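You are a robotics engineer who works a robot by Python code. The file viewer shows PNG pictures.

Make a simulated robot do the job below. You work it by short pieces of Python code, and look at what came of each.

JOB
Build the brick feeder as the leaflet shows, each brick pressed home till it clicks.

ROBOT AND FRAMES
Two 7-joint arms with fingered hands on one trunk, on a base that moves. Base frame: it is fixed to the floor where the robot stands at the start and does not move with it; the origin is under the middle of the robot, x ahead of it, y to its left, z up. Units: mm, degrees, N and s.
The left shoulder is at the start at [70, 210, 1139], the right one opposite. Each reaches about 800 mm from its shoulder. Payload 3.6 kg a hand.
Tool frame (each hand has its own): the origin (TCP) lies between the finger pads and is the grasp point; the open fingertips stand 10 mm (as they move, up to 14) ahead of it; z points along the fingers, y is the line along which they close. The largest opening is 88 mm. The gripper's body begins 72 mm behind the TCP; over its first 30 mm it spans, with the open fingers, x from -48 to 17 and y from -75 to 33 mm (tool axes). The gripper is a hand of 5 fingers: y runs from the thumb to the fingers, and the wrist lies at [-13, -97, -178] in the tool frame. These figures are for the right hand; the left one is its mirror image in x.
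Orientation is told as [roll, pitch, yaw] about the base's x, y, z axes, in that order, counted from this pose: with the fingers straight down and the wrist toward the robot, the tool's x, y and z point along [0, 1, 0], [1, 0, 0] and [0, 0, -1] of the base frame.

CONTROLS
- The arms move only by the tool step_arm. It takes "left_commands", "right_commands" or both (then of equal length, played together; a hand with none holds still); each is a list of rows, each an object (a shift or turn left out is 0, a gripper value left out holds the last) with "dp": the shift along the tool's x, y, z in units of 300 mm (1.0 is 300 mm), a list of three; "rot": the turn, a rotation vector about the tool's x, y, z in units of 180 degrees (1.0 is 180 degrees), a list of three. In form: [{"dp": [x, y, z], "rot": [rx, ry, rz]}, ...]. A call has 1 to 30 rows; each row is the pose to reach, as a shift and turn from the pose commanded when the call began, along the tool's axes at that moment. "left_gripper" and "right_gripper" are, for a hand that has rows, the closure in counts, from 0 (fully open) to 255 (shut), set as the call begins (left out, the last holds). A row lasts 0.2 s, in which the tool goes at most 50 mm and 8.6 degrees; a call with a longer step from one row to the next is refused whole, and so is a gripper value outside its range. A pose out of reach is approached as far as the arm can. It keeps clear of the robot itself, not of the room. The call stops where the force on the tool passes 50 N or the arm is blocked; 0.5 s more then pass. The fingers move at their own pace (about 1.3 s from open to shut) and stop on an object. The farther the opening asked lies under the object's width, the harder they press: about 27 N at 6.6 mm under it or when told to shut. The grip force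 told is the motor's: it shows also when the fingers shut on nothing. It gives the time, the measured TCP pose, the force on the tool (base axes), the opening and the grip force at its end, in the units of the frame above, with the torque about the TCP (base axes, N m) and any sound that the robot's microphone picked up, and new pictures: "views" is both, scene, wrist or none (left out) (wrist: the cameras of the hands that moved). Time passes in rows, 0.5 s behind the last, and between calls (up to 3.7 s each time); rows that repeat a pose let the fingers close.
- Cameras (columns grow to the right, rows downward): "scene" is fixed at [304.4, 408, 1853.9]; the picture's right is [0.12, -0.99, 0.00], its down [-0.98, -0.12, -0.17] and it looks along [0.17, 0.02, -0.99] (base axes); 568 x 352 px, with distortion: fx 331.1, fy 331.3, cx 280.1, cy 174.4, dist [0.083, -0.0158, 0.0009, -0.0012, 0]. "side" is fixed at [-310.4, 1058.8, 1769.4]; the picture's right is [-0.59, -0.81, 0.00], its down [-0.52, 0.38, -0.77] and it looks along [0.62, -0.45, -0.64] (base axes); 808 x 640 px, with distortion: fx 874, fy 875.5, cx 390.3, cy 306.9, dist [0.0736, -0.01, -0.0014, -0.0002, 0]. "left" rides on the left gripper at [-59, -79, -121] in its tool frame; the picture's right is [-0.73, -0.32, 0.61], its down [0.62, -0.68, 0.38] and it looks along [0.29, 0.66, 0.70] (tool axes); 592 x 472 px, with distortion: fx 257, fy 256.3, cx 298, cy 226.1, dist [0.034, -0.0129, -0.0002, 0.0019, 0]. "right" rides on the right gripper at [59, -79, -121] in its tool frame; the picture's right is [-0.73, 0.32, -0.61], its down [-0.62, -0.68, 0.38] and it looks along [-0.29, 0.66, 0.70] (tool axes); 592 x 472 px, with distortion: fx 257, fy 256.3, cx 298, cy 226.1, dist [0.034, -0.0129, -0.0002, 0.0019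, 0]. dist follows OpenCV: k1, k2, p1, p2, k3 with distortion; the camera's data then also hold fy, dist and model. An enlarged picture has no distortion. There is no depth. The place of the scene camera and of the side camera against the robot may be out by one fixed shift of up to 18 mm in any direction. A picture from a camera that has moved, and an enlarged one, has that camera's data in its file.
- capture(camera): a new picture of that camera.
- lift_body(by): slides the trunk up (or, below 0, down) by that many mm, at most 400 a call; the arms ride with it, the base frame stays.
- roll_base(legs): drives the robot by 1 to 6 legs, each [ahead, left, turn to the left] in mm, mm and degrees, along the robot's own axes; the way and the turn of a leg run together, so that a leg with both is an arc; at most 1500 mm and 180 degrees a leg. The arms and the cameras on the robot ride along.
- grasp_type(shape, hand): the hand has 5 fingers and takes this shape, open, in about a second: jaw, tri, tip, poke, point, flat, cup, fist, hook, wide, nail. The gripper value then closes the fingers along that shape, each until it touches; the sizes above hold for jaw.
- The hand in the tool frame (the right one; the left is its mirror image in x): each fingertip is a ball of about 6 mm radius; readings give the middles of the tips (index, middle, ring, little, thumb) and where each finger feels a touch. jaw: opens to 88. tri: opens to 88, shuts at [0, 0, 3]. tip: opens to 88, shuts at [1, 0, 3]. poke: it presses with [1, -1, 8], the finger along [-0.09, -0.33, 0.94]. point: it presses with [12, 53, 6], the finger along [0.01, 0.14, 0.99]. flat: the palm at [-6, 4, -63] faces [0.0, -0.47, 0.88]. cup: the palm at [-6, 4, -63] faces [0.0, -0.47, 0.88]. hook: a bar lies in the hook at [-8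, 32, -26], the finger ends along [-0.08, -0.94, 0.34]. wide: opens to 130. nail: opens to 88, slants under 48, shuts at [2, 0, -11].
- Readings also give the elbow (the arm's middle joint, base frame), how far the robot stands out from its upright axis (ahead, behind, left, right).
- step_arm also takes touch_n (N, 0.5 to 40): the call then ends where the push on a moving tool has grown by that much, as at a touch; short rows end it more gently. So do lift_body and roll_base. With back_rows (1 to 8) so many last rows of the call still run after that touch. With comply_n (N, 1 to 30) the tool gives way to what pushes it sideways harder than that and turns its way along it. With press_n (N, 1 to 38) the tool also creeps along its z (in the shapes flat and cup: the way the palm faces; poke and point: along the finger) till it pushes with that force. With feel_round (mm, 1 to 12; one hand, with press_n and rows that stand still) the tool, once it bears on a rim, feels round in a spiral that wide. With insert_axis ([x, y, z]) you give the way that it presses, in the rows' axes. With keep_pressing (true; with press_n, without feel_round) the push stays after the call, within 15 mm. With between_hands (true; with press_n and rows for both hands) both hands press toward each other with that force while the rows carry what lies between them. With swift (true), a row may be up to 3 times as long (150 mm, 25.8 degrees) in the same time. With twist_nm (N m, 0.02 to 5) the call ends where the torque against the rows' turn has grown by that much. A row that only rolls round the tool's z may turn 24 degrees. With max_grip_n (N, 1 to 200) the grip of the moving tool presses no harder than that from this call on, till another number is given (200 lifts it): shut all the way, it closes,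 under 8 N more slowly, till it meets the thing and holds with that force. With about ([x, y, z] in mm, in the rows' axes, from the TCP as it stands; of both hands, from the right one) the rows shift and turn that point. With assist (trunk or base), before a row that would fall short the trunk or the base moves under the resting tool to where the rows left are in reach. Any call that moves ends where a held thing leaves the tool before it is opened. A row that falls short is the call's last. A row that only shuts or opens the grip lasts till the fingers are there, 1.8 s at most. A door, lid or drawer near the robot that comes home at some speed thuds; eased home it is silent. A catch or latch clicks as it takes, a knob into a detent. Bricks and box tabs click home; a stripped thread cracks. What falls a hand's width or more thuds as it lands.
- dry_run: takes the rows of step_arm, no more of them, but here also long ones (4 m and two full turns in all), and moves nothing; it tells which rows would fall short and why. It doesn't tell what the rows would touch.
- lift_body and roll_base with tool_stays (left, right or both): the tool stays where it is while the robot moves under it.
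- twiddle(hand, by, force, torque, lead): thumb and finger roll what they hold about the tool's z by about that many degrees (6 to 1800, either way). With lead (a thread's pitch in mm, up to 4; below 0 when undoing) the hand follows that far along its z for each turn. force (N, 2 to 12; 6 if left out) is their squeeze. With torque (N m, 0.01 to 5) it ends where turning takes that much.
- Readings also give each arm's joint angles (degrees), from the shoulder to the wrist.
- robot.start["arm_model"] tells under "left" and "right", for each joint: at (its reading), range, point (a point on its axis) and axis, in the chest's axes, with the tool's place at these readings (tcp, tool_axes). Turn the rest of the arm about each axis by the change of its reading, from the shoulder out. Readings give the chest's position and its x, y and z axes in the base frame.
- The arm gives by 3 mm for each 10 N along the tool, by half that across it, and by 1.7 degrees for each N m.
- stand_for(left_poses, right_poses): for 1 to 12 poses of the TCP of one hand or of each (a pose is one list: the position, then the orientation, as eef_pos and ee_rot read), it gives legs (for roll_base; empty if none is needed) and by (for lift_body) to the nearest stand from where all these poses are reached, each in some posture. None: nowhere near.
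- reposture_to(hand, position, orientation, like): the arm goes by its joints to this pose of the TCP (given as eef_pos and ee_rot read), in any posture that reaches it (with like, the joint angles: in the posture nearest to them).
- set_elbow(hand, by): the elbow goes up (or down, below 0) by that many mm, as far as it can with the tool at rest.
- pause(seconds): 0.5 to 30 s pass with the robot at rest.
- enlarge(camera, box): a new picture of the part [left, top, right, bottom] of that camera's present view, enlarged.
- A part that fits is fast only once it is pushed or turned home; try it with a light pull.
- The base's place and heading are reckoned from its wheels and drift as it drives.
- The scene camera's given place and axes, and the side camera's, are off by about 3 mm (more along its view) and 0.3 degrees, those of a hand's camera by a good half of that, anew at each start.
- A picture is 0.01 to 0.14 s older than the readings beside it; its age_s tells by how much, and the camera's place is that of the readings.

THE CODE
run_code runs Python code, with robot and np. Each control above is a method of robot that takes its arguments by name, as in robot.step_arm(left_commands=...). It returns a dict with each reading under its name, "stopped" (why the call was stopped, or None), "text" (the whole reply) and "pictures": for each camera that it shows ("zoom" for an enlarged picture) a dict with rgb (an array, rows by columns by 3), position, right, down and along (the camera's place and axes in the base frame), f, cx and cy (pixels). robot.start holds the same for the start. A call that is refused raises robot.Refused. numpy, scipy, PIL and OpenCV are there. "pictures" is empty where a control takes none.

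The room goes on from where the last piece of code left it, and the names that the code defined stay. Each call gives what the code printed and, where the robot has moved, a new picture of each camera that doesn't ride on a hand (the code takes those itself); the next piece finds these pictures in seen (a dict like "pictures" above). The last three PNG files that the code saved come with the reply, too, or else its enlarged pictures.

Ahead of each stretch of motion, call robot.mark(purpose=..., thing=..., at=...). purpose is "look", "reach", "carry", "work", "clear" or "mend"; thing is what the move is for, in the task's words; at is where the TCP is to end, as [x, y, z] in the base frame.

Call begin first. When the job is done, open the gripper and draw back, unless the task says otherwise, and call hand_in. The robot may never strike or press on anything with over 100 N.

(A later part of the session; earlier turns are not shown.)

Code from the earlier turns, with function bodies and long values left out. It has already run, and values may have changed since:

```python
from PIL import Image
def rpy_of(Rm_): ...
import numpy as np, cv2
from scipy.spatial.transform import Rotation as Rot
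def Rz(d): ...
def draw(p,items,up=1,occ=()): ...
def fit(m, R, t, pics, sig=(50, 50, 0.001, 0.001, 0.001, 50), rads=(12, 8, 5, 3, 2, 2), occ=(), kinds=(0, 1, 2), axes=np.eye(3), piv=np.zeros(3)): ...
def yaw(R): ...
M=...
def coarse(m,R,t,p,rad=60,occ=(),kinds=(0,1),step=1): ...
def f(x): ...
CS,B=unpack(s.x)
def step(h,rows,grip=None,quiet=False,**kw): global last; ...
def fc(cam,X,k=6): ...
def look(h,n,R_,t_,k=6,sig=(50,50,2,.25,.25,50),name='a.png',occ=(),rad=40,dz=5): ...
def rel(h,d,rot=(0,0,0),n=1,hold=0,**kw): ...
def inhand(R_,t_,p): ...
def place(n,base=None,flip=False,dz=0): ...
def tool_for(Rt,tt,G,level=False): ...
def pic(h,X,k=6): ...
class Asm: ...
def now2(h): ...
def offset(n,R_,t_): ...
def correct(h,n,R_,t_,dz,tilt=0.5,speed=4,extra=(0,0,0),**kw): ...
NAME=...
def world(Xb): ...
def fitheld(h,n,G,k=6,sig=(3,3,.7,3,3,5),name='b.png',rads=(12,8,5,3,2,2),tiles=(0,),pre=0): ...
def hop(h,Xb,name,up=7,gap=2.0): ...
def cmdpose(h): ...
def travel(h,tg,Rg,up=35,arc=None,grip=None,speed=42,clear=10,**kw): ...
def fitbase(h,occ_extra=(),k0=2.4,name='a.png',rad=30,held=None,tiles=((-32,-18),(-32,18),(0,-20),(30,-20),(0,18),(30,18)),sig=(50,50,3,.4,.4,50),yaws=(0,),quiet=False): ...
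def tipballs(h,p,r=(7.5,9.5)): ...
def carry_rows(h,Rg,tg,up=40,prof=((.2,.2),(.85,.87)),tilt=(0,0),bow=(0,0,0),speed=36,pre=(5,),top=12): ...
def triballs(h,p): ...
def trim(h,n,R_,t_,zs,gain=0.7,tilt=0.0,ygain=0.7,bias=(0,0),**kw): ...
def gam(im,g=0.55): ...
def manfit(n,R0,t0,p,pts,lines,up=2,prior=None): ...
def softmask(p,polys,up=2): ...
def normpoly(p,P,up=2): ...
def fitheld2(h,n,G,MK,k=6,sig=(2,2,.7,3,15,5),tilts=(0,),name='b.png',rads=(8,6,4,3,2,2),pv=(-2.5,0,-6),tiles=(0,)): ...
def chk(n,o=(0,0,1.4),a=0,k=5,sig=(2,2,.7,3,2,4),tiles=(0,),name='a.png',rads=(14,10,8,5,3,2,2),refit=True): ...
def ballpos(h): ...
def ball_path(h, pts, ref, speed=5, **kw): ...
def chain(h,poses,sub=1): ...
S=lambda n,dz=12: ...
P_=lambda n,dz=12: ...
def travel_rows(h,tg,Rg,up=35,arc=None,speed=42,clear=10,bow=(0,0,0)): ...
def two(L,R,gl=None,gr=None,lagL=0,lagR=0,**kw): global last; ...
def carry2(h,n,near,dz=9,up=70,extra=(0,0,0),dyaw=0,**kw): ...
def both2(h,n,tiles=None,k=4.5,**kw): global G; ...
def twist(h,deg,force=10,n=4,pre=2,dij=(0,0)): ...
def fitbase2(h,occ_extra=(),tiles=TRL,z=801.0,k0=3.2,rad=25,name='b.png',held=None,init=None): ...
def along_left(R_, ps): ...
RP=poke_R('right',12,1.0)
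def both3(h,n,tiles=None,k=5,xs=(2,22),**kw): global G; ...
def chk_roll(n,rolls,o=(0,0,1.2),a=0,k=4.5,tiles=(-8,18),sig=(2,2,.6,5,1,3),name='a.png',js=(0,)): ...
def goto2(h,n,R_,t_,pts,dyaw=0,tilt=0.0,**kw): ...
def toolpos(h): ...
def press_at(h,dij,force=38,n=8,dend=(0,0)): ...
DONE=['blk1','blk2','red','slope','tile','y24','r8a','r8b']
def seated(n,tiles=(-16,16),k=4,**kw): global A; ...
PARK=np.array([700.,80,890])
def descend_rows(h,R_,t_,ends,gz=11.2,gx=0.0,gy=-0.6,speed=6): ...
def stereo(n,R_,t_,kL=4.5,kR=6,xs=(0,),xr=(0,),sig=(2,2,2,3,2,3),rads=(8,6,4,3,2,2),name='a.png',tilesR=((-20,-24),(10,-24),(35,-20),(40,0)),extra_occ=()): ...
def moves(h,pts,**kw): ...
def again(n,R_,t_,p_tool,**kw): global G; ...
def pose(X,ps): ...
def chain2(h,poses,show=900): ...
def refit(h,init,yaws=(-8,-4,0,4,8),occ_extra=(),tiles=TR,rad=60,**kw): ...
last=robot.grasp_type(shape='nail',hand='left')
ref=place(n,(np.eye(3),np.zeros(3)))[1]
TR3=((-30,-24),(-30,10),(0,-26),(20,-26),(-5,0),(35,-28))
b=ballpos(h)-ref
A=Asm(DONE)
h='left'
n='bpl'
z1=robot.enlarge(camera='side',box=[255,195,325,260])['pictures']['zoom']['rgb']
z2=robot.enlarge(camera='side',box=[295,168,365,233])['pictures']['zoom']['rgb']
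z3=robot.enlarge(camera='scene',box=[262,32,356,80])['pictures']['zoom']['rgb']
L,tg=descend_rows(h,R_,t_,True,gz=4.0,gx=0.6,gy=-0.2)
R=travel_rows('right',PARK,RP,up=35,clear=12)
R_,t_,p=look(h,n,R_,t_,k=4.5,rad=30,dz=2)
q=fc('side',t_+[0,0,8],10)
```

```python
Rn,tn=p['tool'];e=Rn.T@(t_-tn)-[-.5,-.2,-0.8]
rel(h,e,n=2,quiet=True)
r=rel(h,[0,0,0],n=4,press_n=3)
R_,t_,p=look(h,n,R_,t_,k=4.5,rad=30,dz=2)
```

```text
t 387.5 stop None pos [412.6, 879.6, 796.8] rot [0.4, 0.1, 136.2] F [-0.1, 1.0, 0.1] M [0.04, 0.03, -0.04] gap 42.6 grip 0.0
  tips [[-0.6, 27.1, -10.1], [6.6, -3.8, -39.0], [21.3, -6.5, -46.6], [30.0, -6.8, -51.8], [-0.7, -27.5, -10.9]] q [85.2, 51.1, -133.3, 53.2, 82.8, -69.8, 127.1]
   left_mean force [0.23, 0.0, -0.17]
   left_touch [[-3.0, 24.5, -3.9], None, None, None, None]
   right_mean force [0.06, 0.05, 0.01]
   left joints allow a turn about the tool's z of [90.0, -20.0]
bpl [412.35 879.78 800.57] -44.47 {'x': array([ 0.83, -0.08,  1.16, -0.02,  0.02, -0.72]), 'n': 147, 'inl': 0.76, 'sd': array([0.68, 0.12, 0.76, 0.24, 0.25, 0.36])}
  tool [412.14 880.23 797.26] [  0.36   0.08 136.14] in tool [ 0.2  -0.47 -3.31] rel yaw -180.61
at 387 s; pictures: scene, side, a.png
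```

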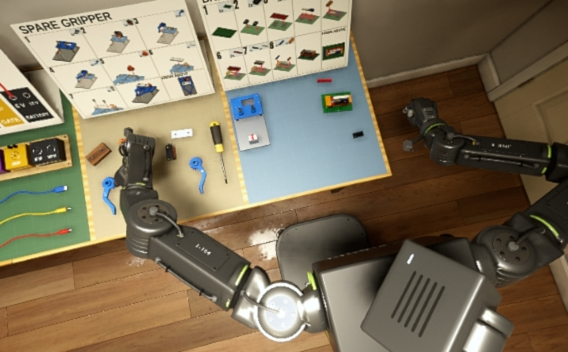

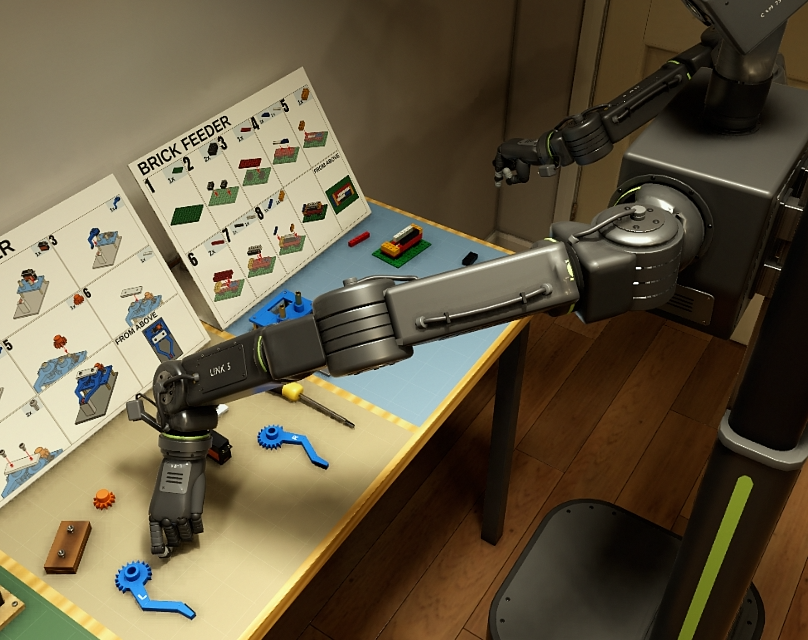

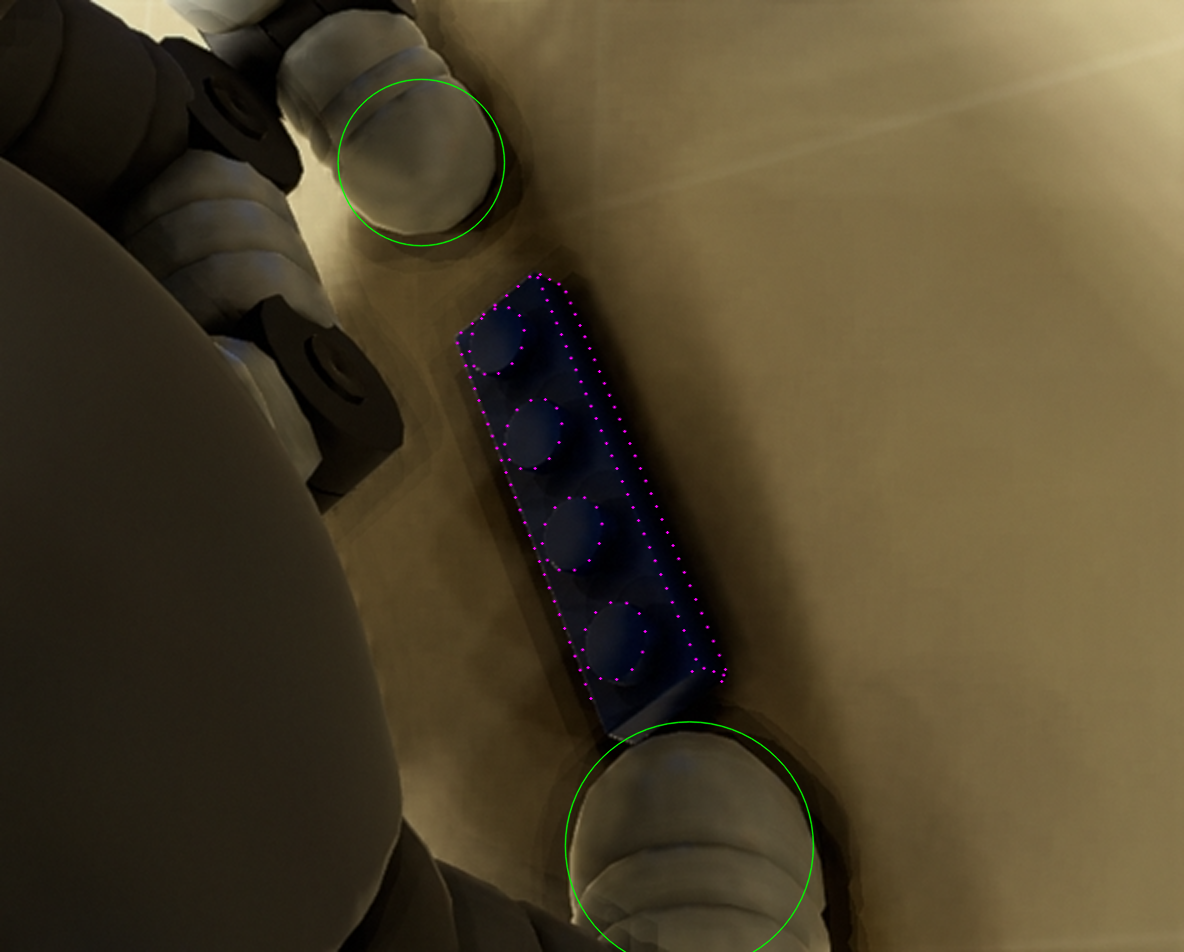

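```python
r=rel(h,[0,0,0],n=2,press_n=3,quiet=True)
print(last['left_wrist_force'],last.get('left_touch'))
r=rel(h,[0,0,0],n=5,press_n=3,grip=255,max_grip_n=5)
R_,t_,p=look(h,n,R_,t_,k=4.5,rad=20,dz=2,sig=(50,50,1,4,4,50));G=inhand(R_,t_,p);print(G[1],G[0][:,2]*57.3)
```

```text
[0.7, 1.0, 3.8] [[-2.6, 24.9, -4.1], None, None, None, [2.0, -25.0, -3.3]]
t 389.7 stop None pos [412.7, 880.5, 796.3] rot [0.3, 0.1, 136.1] F [0.8, -0.8, 4.0] M [0.03, 0.0, -0.01] gap 26.3 grip 5.3
  tips [[-1.8, 14.8, -10.2], [7.2, -3.3, -41.2], [21.4, -5.5, -47.8], [29.6, -7.4, -52.7], [-1.1, -24.6, -11.1]] q [84.9, 51.0, -133.1, 53.0, 82.8, -69.7, 127.0]
   left_mean force [-0.34, 0.67, 2.83]
   left_touch [[0.3, 10.8, -6.4], None, None, None, [0.7, -20.9, -6.8]]
   right_mean force [-0.18, 0.17, -0.18]
   left joints allow a turn about the tool's z of [90.0, -20.0]
bpl [410.03 881.84 800.63] -45.5 {'x': array([-1.21,  1.04,  0.06, -0.79,  1.11, -1.02]), 'n': 94, 'inl': 0.83, 'sd': array([0.86, 0.25, 0.9 , 1.61, 1.83, 1.07])}
  tool [412.07 879.27 796.2 ] [  0.24   0.04 136.04] in tool [-0.42  3.25 -4.44] rel yaw -181.53
[-0.42  3.25 -4.44] [ -1.13  -0.35 -57.29]
at 390 s; pictures: scene, side, a.png
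```

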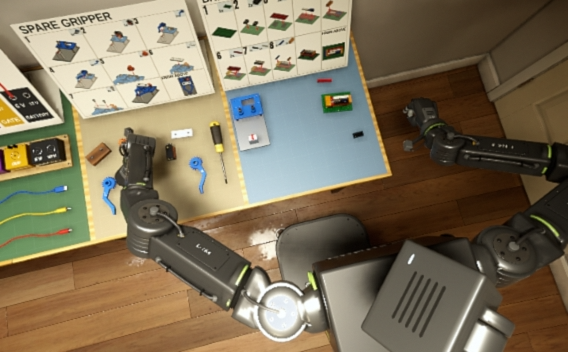

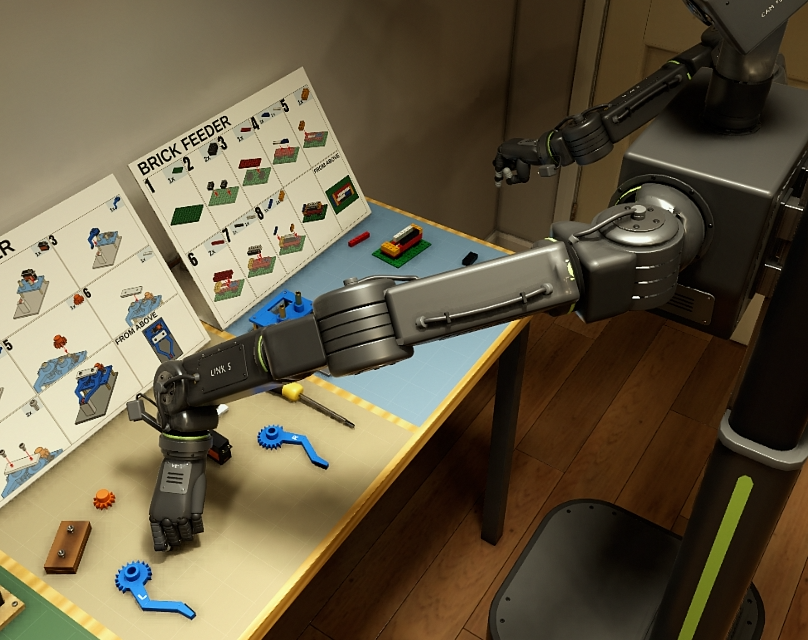

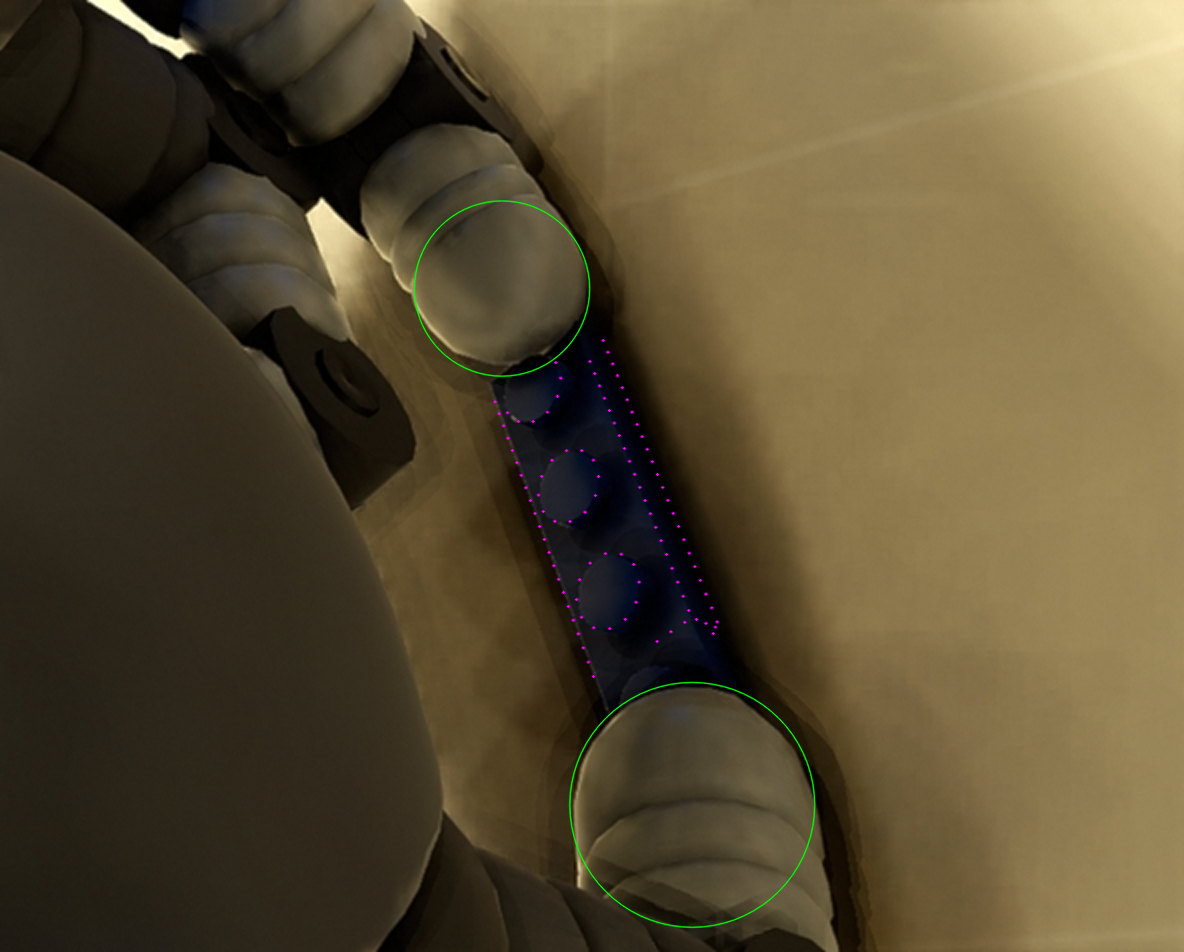

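```python
G=(G[0],G[1]+[0,-8,0])
robot.mark(purpose='carry',thing=NAME[n],at=S('bpl',-3).tolist())
Rn,tn=now2(h)
r=step(h,[dict(dp=(Rn.T@[0,0,z]/300).tolist()) for z in (4,11,19,27)])
tc_=last['left_touch'];print('touch centre',(np.array(tc_[0])+np.array(tc_[4]))/2)
G=(G[0],np.r_[G[1][0],(tc_[0][1]+tc_[4][1])/2,G[1][2]])
G,R_,t_=fitheld(h,n,G,k=5,sig=(2,1,.7,4,8,5),name='a.png')
```

```text
t 391.0 stop None pos [411.4, 879.5, 821.4] rot [0.3, 0.0, 136.2] F [-0.1, -0.8, -0.8] M [-0.02, -0.02, 0.0] gap 25.7 grip 5.8
  tips [[-2.7, 16.3, -10.1], [7.0, -2.2, -47.8], [19.9, -5.0, -53.0], [30.4, -6.6, -58.2], [-1.5, -24.0, -10.8]] q [89.2, 54.7, -130.9, 58.5, 79.0, -74.2, 127.4]
   left_touch [[2.2, 12.5, -5.9], None, None, None, [1.3, -19.2, -4.6]]
   left joints allow a turn about the tool's z of [90.0, -20.0]
touch centre [ 1.75 -3.35 -5.25]
bpl in hand [ 0.34 -4.18 -4.34] tilt in tool [-23.78  -0.13 -52.13] {'x': array([-0.13, -0.82,  0.3 , -0.12, 23.39, -1.53]), 'n': 82, 'inl': 0.93, 'sd': array([0.3 , 0.44, 0.62, 2.17, 1.53, 0.61])}
at 391 s; pictures: scene, side, a.png
```

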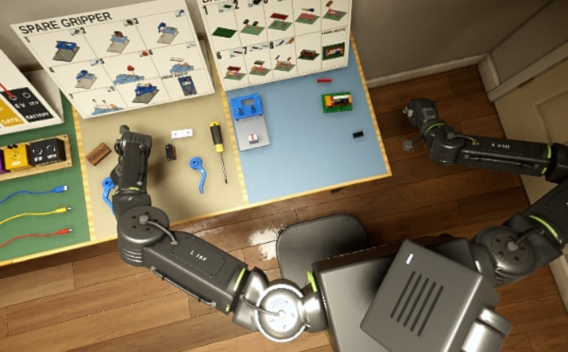

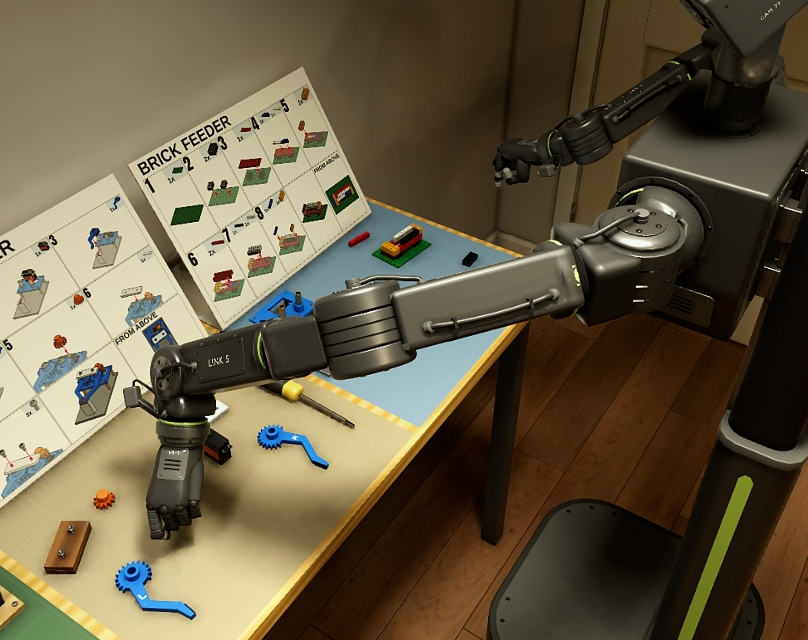

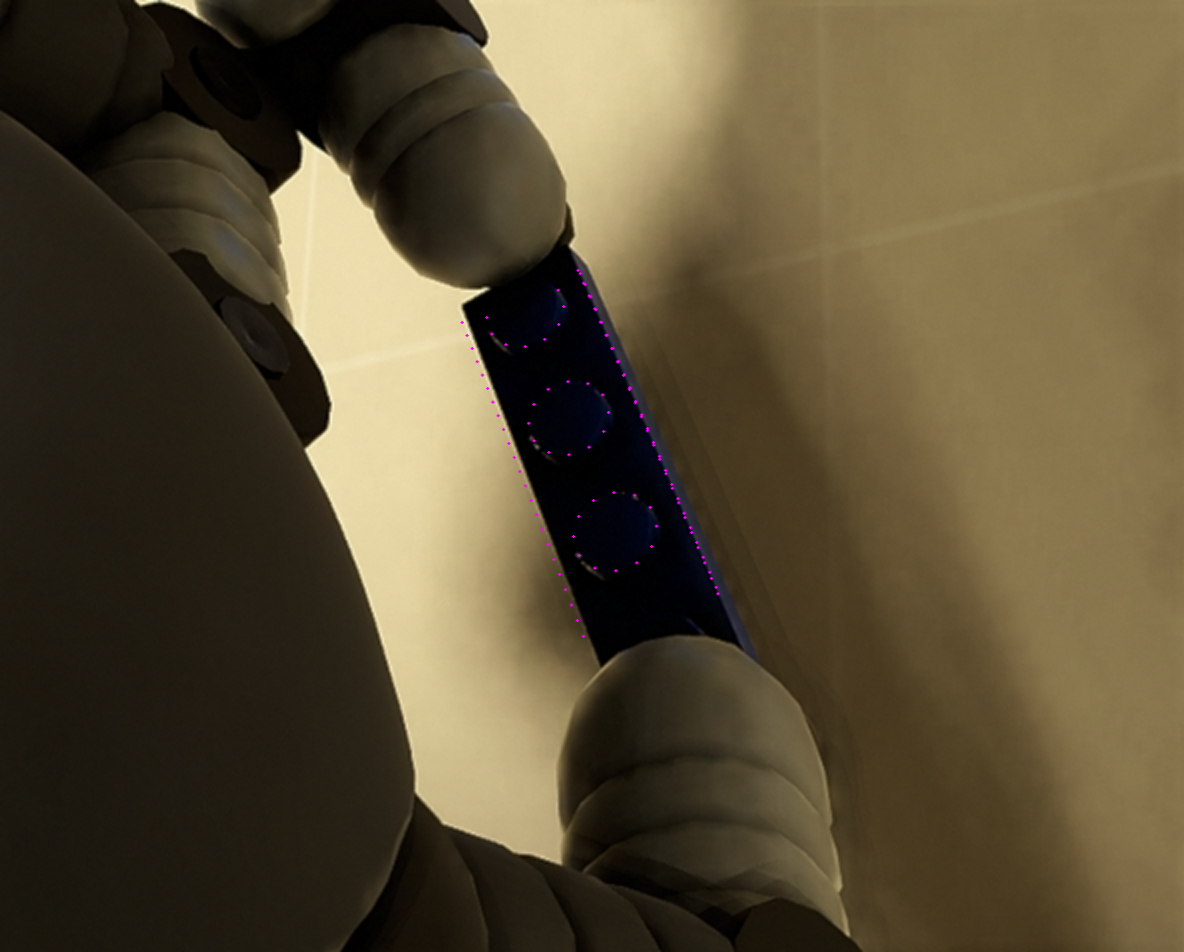

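```python
Rn,tn=now2(h);X=tn+Rn@np.array([0,-3.5,-6.])
p=pic(h,X,6);Image.fromarray(gam(cv2.resize(p['rgb'],None,fx=2,fy=2,interpolation=cv2.INTER_CUBIC),.45)).save('a.png')
q=fc('side',X,14);Image.fromarray(gam(q['rgb'],.6)).save('b.png')
```

```text
at 391 s; pictures: a.png, b.png
```

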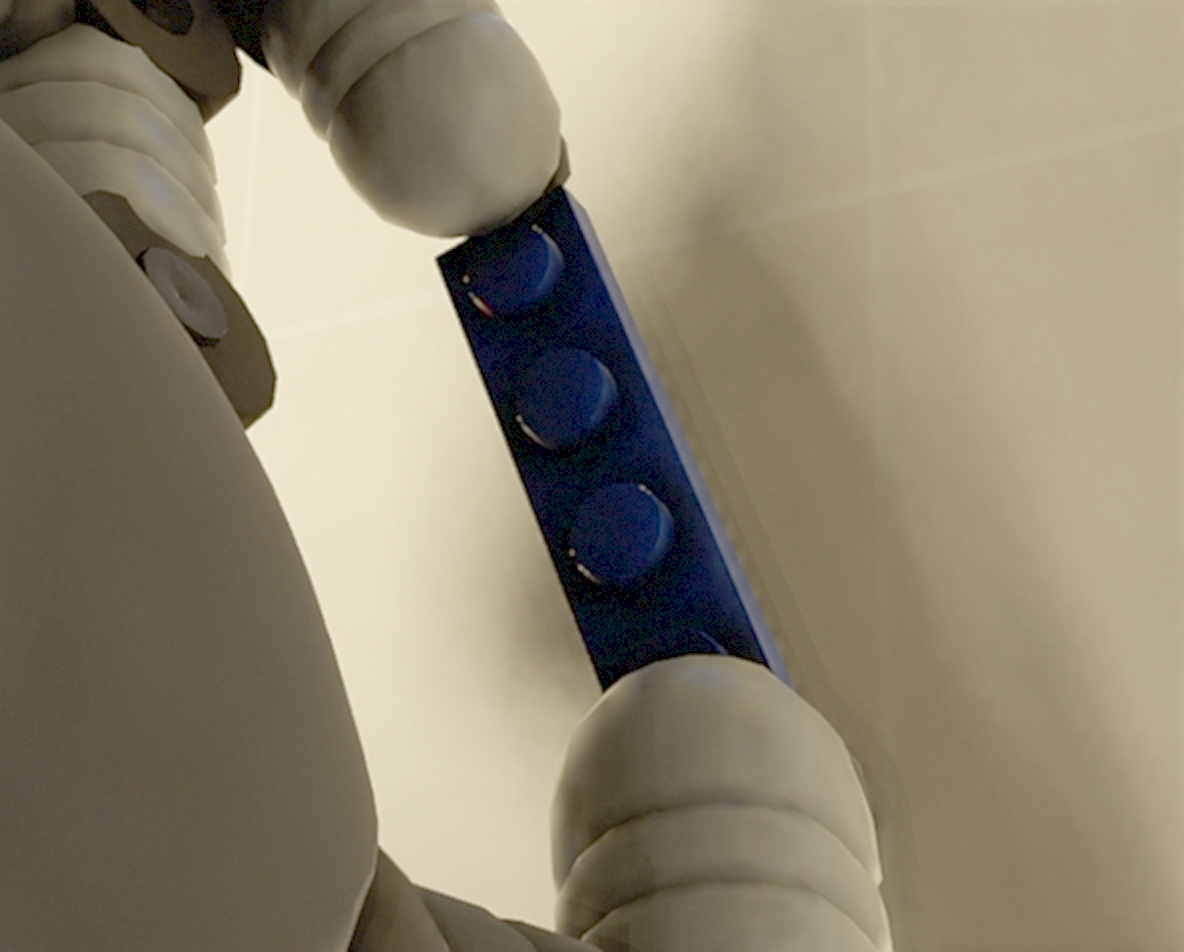

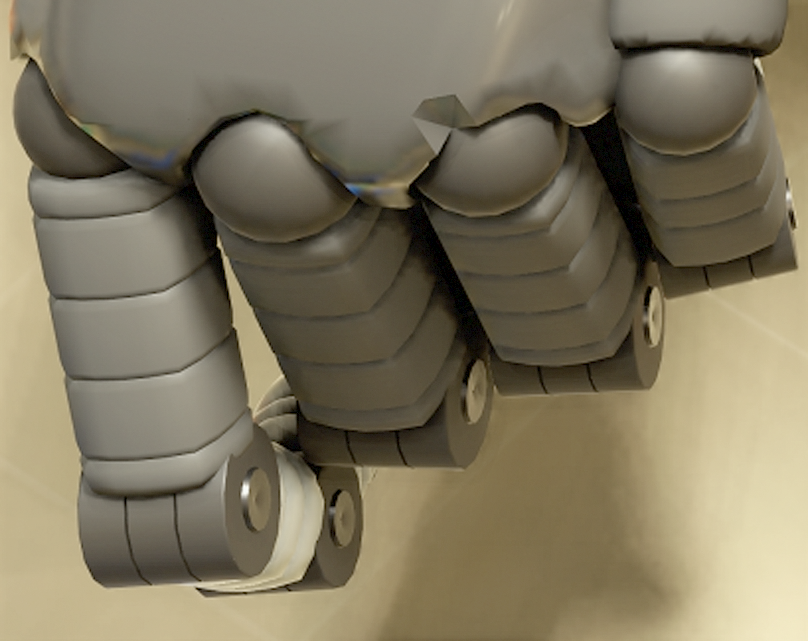

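```python
def fitplate(rolls=(5,13,20),k=6,G=None,name='a.png',sig=(2,1.0,.6,3,5,5)):
    Rn,tn=now2(h);p=pic(h,tn+Rn@(G[1]+[0,0,-2]),k);tp=np.array(last[h+'_fingertips']);oc=tipballs(h,p,r=(6.3,7.3));best=None
    ps_=np.degrees(np.arctan2(G[0][1,0],G[0][0,0]))
    for a in rolls:
        g0=Rot.from_rotvec([0,np.radians(a),0]).as_matrix()@Rz(ps_)@np.diag([1,-1,-1.])
        R_,t_,inf=fit(M['bpl'],Rn@g0,tn+Rn@G[1],[p],occ=oc,sig=sig,rads=(8,6,4,3,2,2),axes=Rn,piv=np.array([0,0,1.6]))
        g=inhand(R_,t_,p);print(a,inf['inl'],inf['n'],g[1],g[0][:,2]*57.3,round(np.degrees(np.arctan2(g[0][1,0],g[0][0,0])),2))
        if best is None or inf['inl']>best[0]:best=(inf['inl'],g,R_,t_)
    _,g,R_,t_=best
    if name: Image.fromarray(gam(draw(p,[(M['bpl'],R_,t_)],2,occ=oc),.5)).save(name)
    return g,R_,t_
G=(G[0],np.array([0.,-3.6,-4.4]))
G,R_,t_=fitplate(G=G)
```

```text
5 0.79 57 [ 0.03 -4.25 -4.17] [ -0.57   0.48 -57.3 ] -90.2
13 0.9 83 [ 0.29 -4.24 -4.37] [-23.62  -0.27 -52.21] -89.83
20 0.87 84 [ 0.33 -4.22 -4.34] [-24.19  -0.29 -51.94] -89.83
at 391 s; pictures: a.png
```

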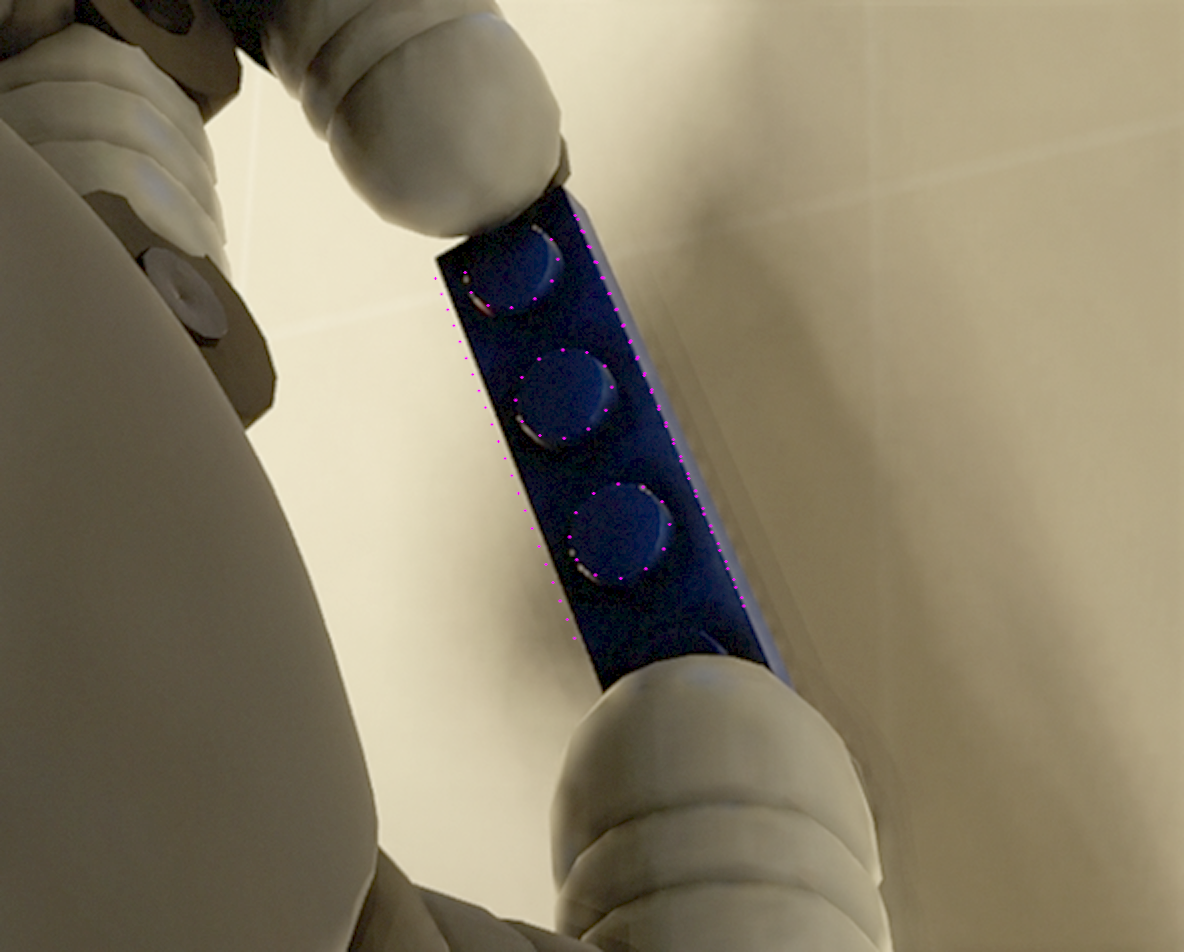

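```python
G=(Rot.from_rotvec([0,np.radians(13),0]).as_matrix()@Rz(-89.9)@np.diag([1,-1,-1.]),np.array([.6,-4.2,-4.3]))
print(G[0][:,2]*57.3)
# where the build stands now, from the side camera
Rb,tb=B['base'];q=fc('side',tb+[0,0,15],9);t1,s_=coarse(A,Rb,tb,q,rad=40,kinds=(0,1));R1,t1,inf=fit(A,Rb,t1,[q],sig=(50,50,.05,.1,.1,50),rads=(6,4,3,2));print(t1,yaw(R1)+90,inf['inl'],tb)
Image.fromarray(draw(q,[(A,R1,t1)],1.4)).save('b.png')
for fl in (0,1):
    Rg,tg=tool_for(*place(n,flip=fl,dz=12),G,True);print(tg,rpy_of(Rg))
```

```text
[-12.89   0.   -55.83]
[739.33 277.04 799.48] 12.95693915084226 0.81 [739.2  274.61 799.49]
[726.75 309.53 832.55] [   0.      0.   -166.68]
[735.2  310.3  832.55] [ 0.    0.   13.32]
at 391 s; pictures: b.png
```

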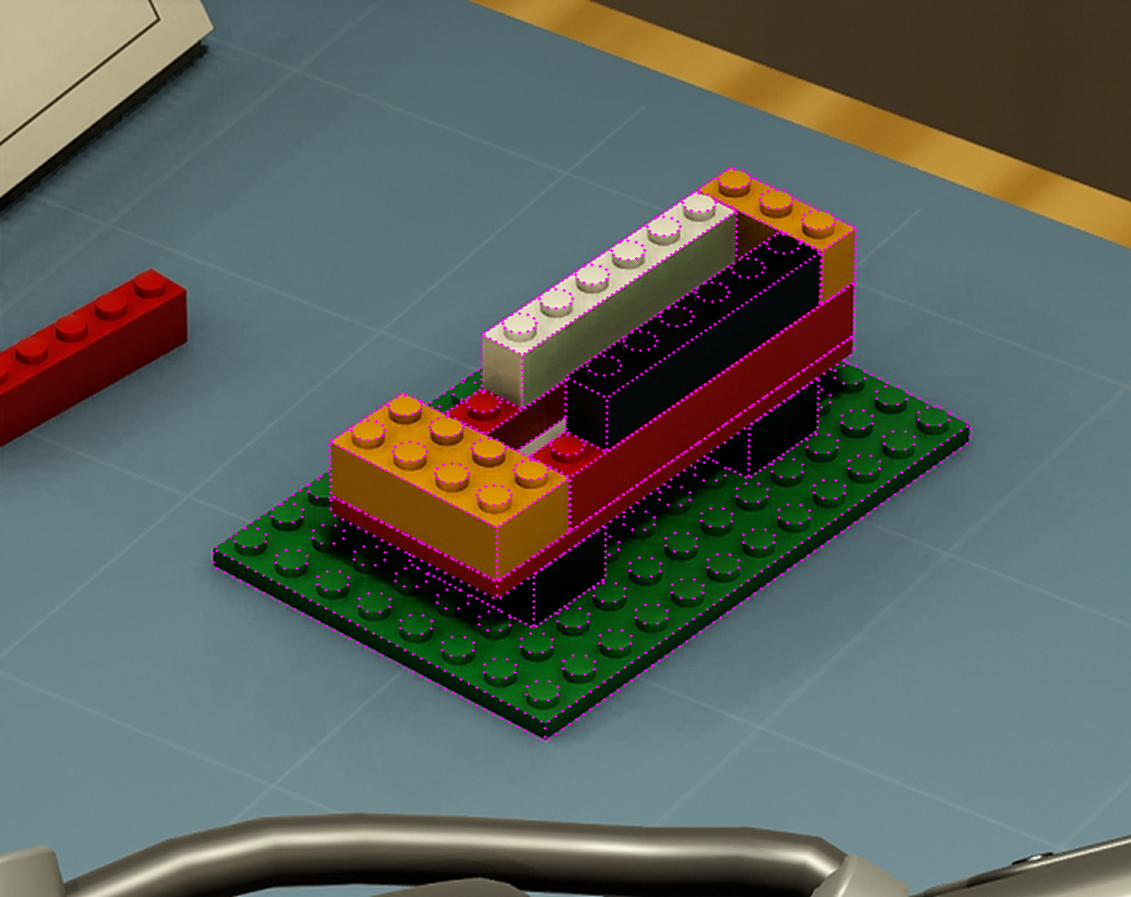

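```python
B['base']=(B['base'][0],np.r_[B['base'][1][:2],801.])
Rg,tg=tool_for(*place(n,flip=1,dz=14),G,False);print(tg,rpy_of(Rg))
rows=carry_rows(h,Rg,tg,up=72,pre=(8,),speed=38);print(len(rows))
d_=robot.dry_run(left_commands=rows)['text'];print(d_[:300])
if d_.startswith('every row') and len(rows)<=30:
    robot.mark(purpose='carry',thing=NAME[n],at=(tg-[0,0,14]).tolist())
    step(h,rows)
    TP=((-30,-24),(0,-24),(30,-24),(20,0),(-10,0),(35,10))
    fitbase2(h,held=(n,G),tiles=TP,name='b.png',rad=30)
    Rn,tn=now2(h);R_,t_=Rn@G[0],tn+Rn@G[1];offset(n,R_,t_)
    R3,t3=stereo(n,R_,t_,kL=6,sig=(2,2,2,3,6,4))
```

```text
[735.42 309.36 836.31] [-13.38   0.11  13.33]
22
every row is in reach
left fingertips at the last pose, as now bent (base frame): [[752.0, 313.0, 844.0], [730.0, 326.0, 879.0], [724.0, 338.0, 881.0], [721.0, 349.0, 884.0], [712.0, 305.0, 845.0]]
t 395.9 stop None pos [738.4, 306.3, 834.0] rot [-13.0, 0.0, 13.4] F [0.3, 0.6, 0.1] M [0.03, -0.01, 0.0] gap 24.6 grip 4.5
  tips [[-2.2, 14.8, -10.4], [7.0, -2.2, -47.8], [20.4, -4.2, -54.6], [31.1, -5.0, -58.4], [-0.1, -23.2, -10.6]] q [84.2, 8.8, -115.4, 77.2, 47.6, -41.9, 93.7]
   left_touch [[1.4, 12.1, -5.3], None, None, None, [3.7, -19.7, -5.4]]
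   left joints allow a turn about the tool's z of [40.0, -80.0]
base [738.5  274.85 800.64] 13.09 tilt [0.21 0.  ] {'n': 6503, 'inl': 0.74, 'sd': array([0.02, 0.02, 0.04, 0.04, 0.03, 0.02])}
bpl off place (i,j,z) mm [ 1.75  2.09 11.46] turn [ 0.2  -0.02  0.07]
right sees base off by [ 0.31  0.26 -0.67] [-0.21 -0.27  0.14] 0.79 4841
{'n': 186, 'inl': 0.69, 'sd': array([0.07, 0.13, 0.09, 0.62, 0.81, 0.36])}
bpl off place (i,j,z) mm [ 2.09  2.14 10.75] turn [ 1.14  4.24 -2.9 ]
at 396 s; pictures: scene, side, b.png, a.png
```

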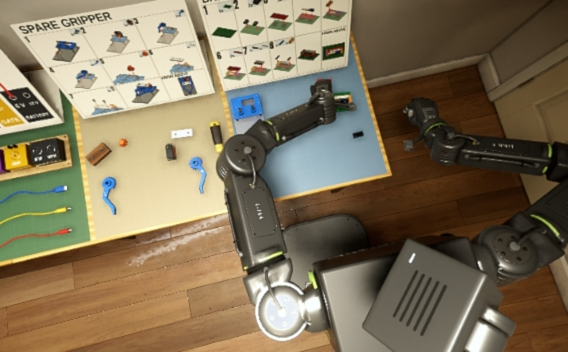

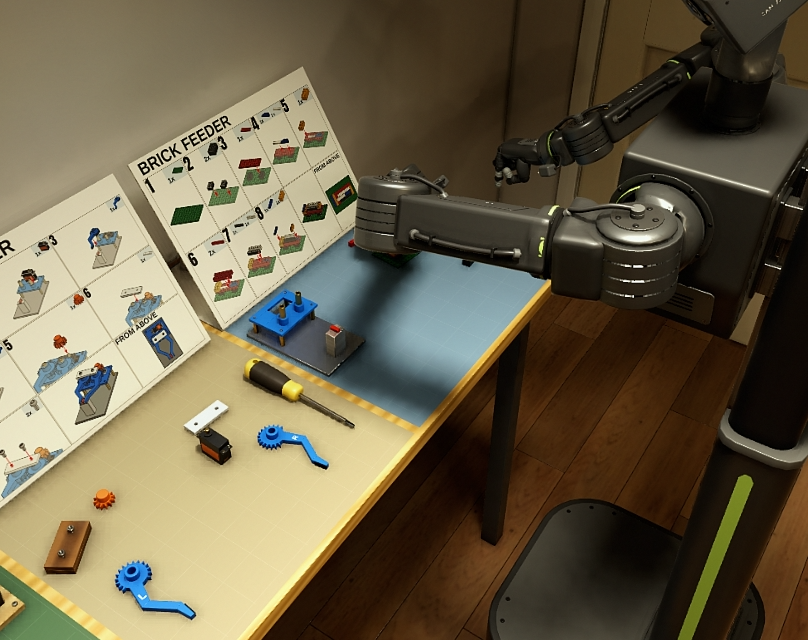

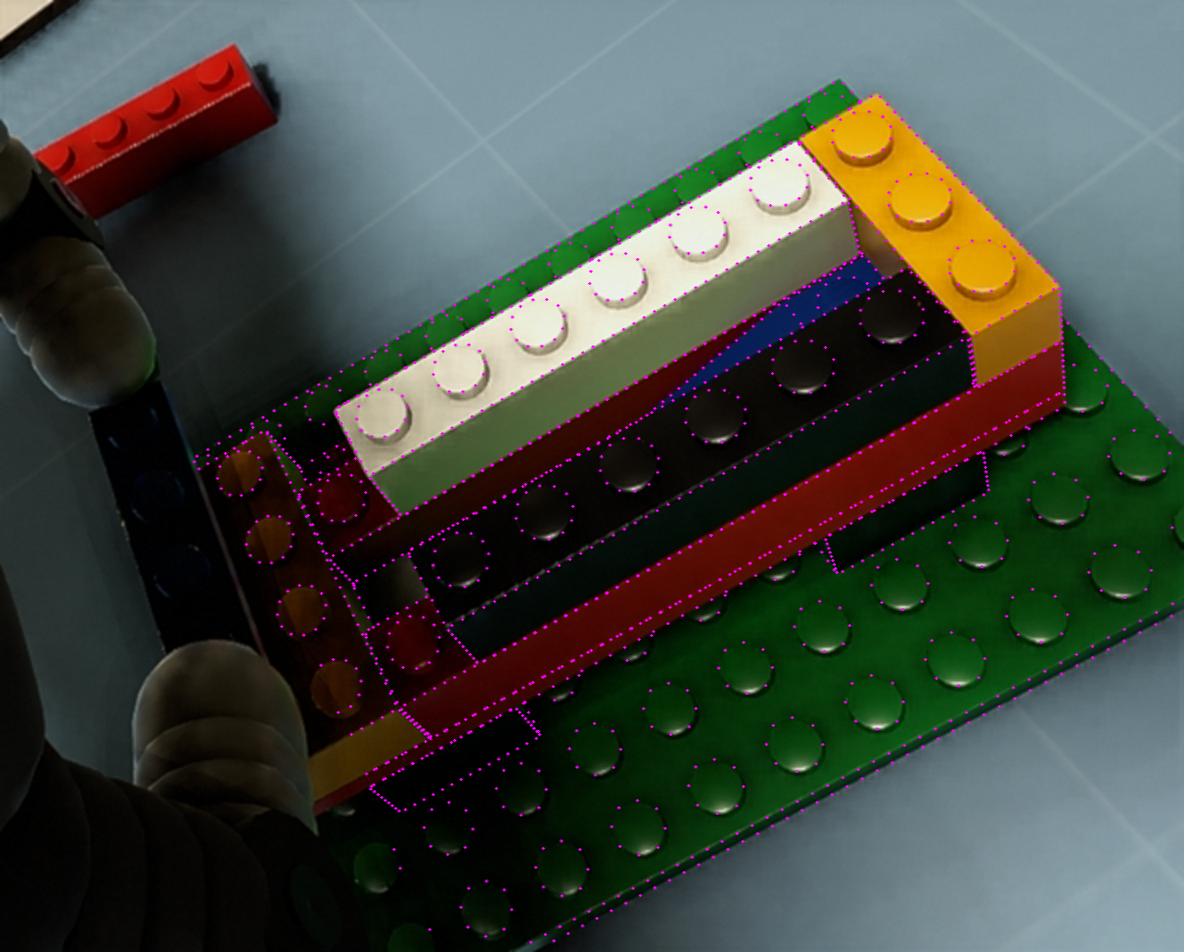

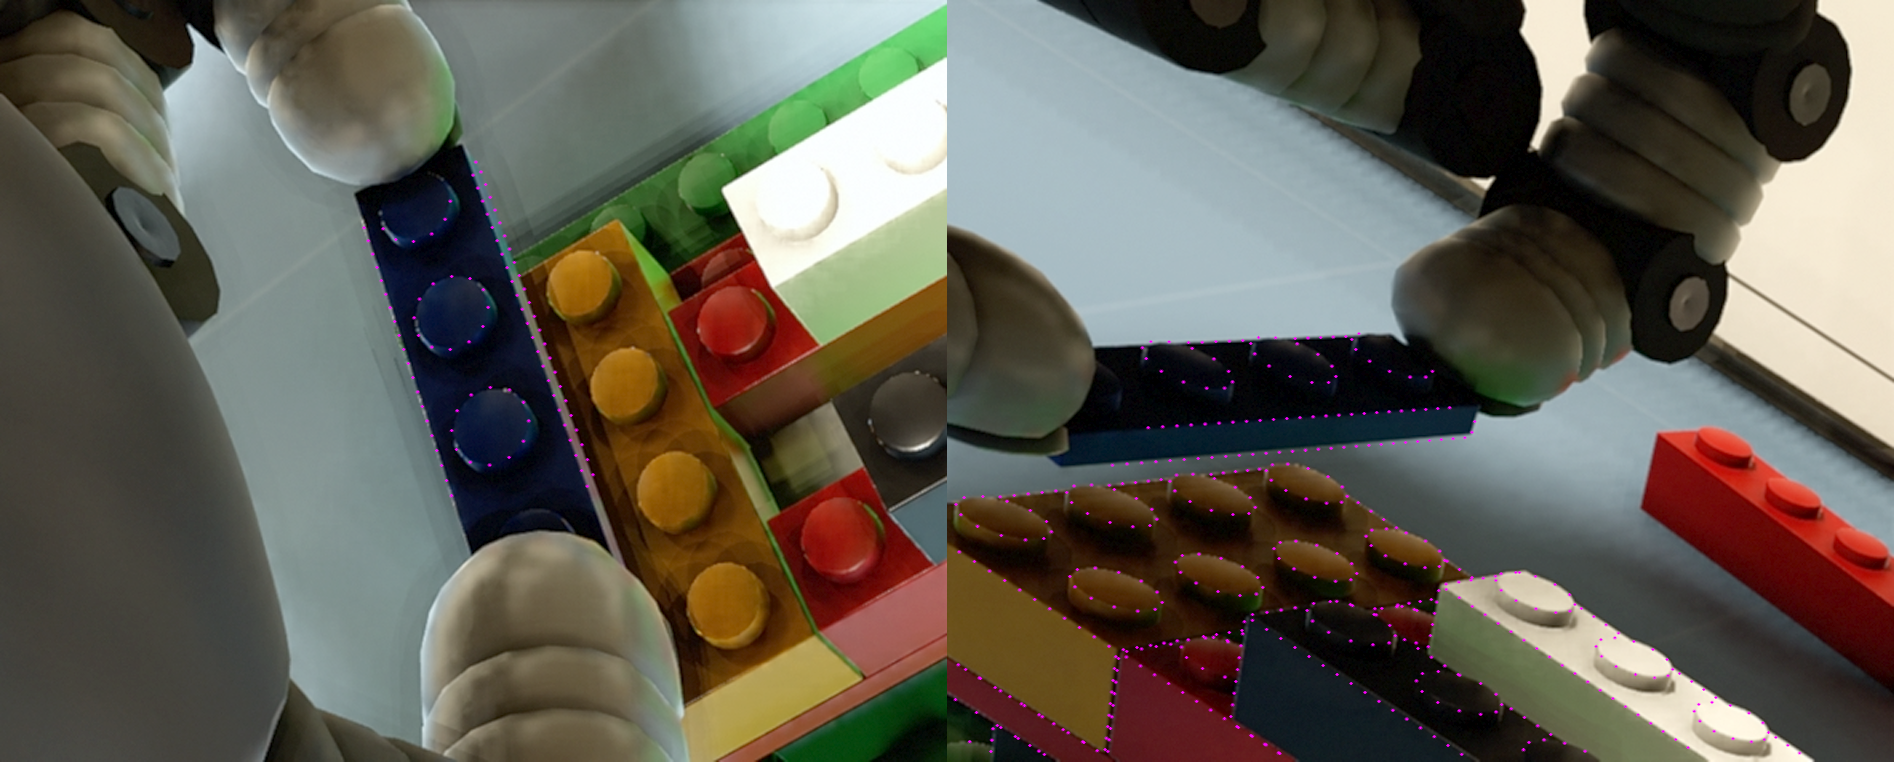

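```python
def track(R_,t_,tool0,**kw):
    # predict from the tool's motion, refit the base, then fit with both hand cameras
    global G
    G=(tool0[0].T@R_,tool0[0].T@(t_-tool0[1]))
    fitbase2(h,held=(n,G),tiles=TP,name=None,rad=20)
    Rn,tn=now2(h);return stereo(n,Rn@G[0],tn+Rn@G[1],kL=6,sig=(2,2,2,3,5,4),**kw)
T0=now2(h)
correct(h,n,R3,t3,dz=3.8,tilt=.7)
R3,t3=track(R3,t3,T0)
```

```text
bpl off place (i,j,z) mm [ 2.09  2.14 10.75] turn [ 1.14  4.24 -2.9 ]
t 397.7 stop None pos [733.7, 308.6, 827.0] rot [-16.1, 1.0, 16.3] F [0.4, -0.1, 0.1] M [0.0, -0.01, 0.02] gap 24.6 grip 5.1
  tips [[-2.2, 15.4, -8.9], [7.0, -2.2, -47.8], [20.4, -4.2, -54.6], [31.1, -5.0, -58.4], [-1.2, -23.7, -11.3]] q [82.2, 10.3, -114.1, 77.9, 45.5, -41.8, 97.7]
   left_touch [[1.2, 12.1, -4.6], None, None, None, [1.9, -21.0, -4.3]]
   left joints allow a turn about the tool's z of [90.0, -80.0]
base [739.07 275.24 801.17] 13.15 tilt [0.26 0.03] {'n': 6250, 'inl': 0.73, 'sd': array([0.02, 0.02, 0.04, 0.04, 0.03, 0.03])}
right sees base off by [-0.34 -0.05 -1.21] [-0.19 -0.32  0.1 ] 0.81 4773
{'n': 193, 'inl': 0.8, 'sd': array([0.06, 0.13, 0.08, 0.54, 0.8 , 0.34])}
bpl off place (i,j,z) mm [-0.05 -1.18  3.51] turn [0.51 0.83 1.45]
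at 398 s; pictures: scene, side, a.png
```

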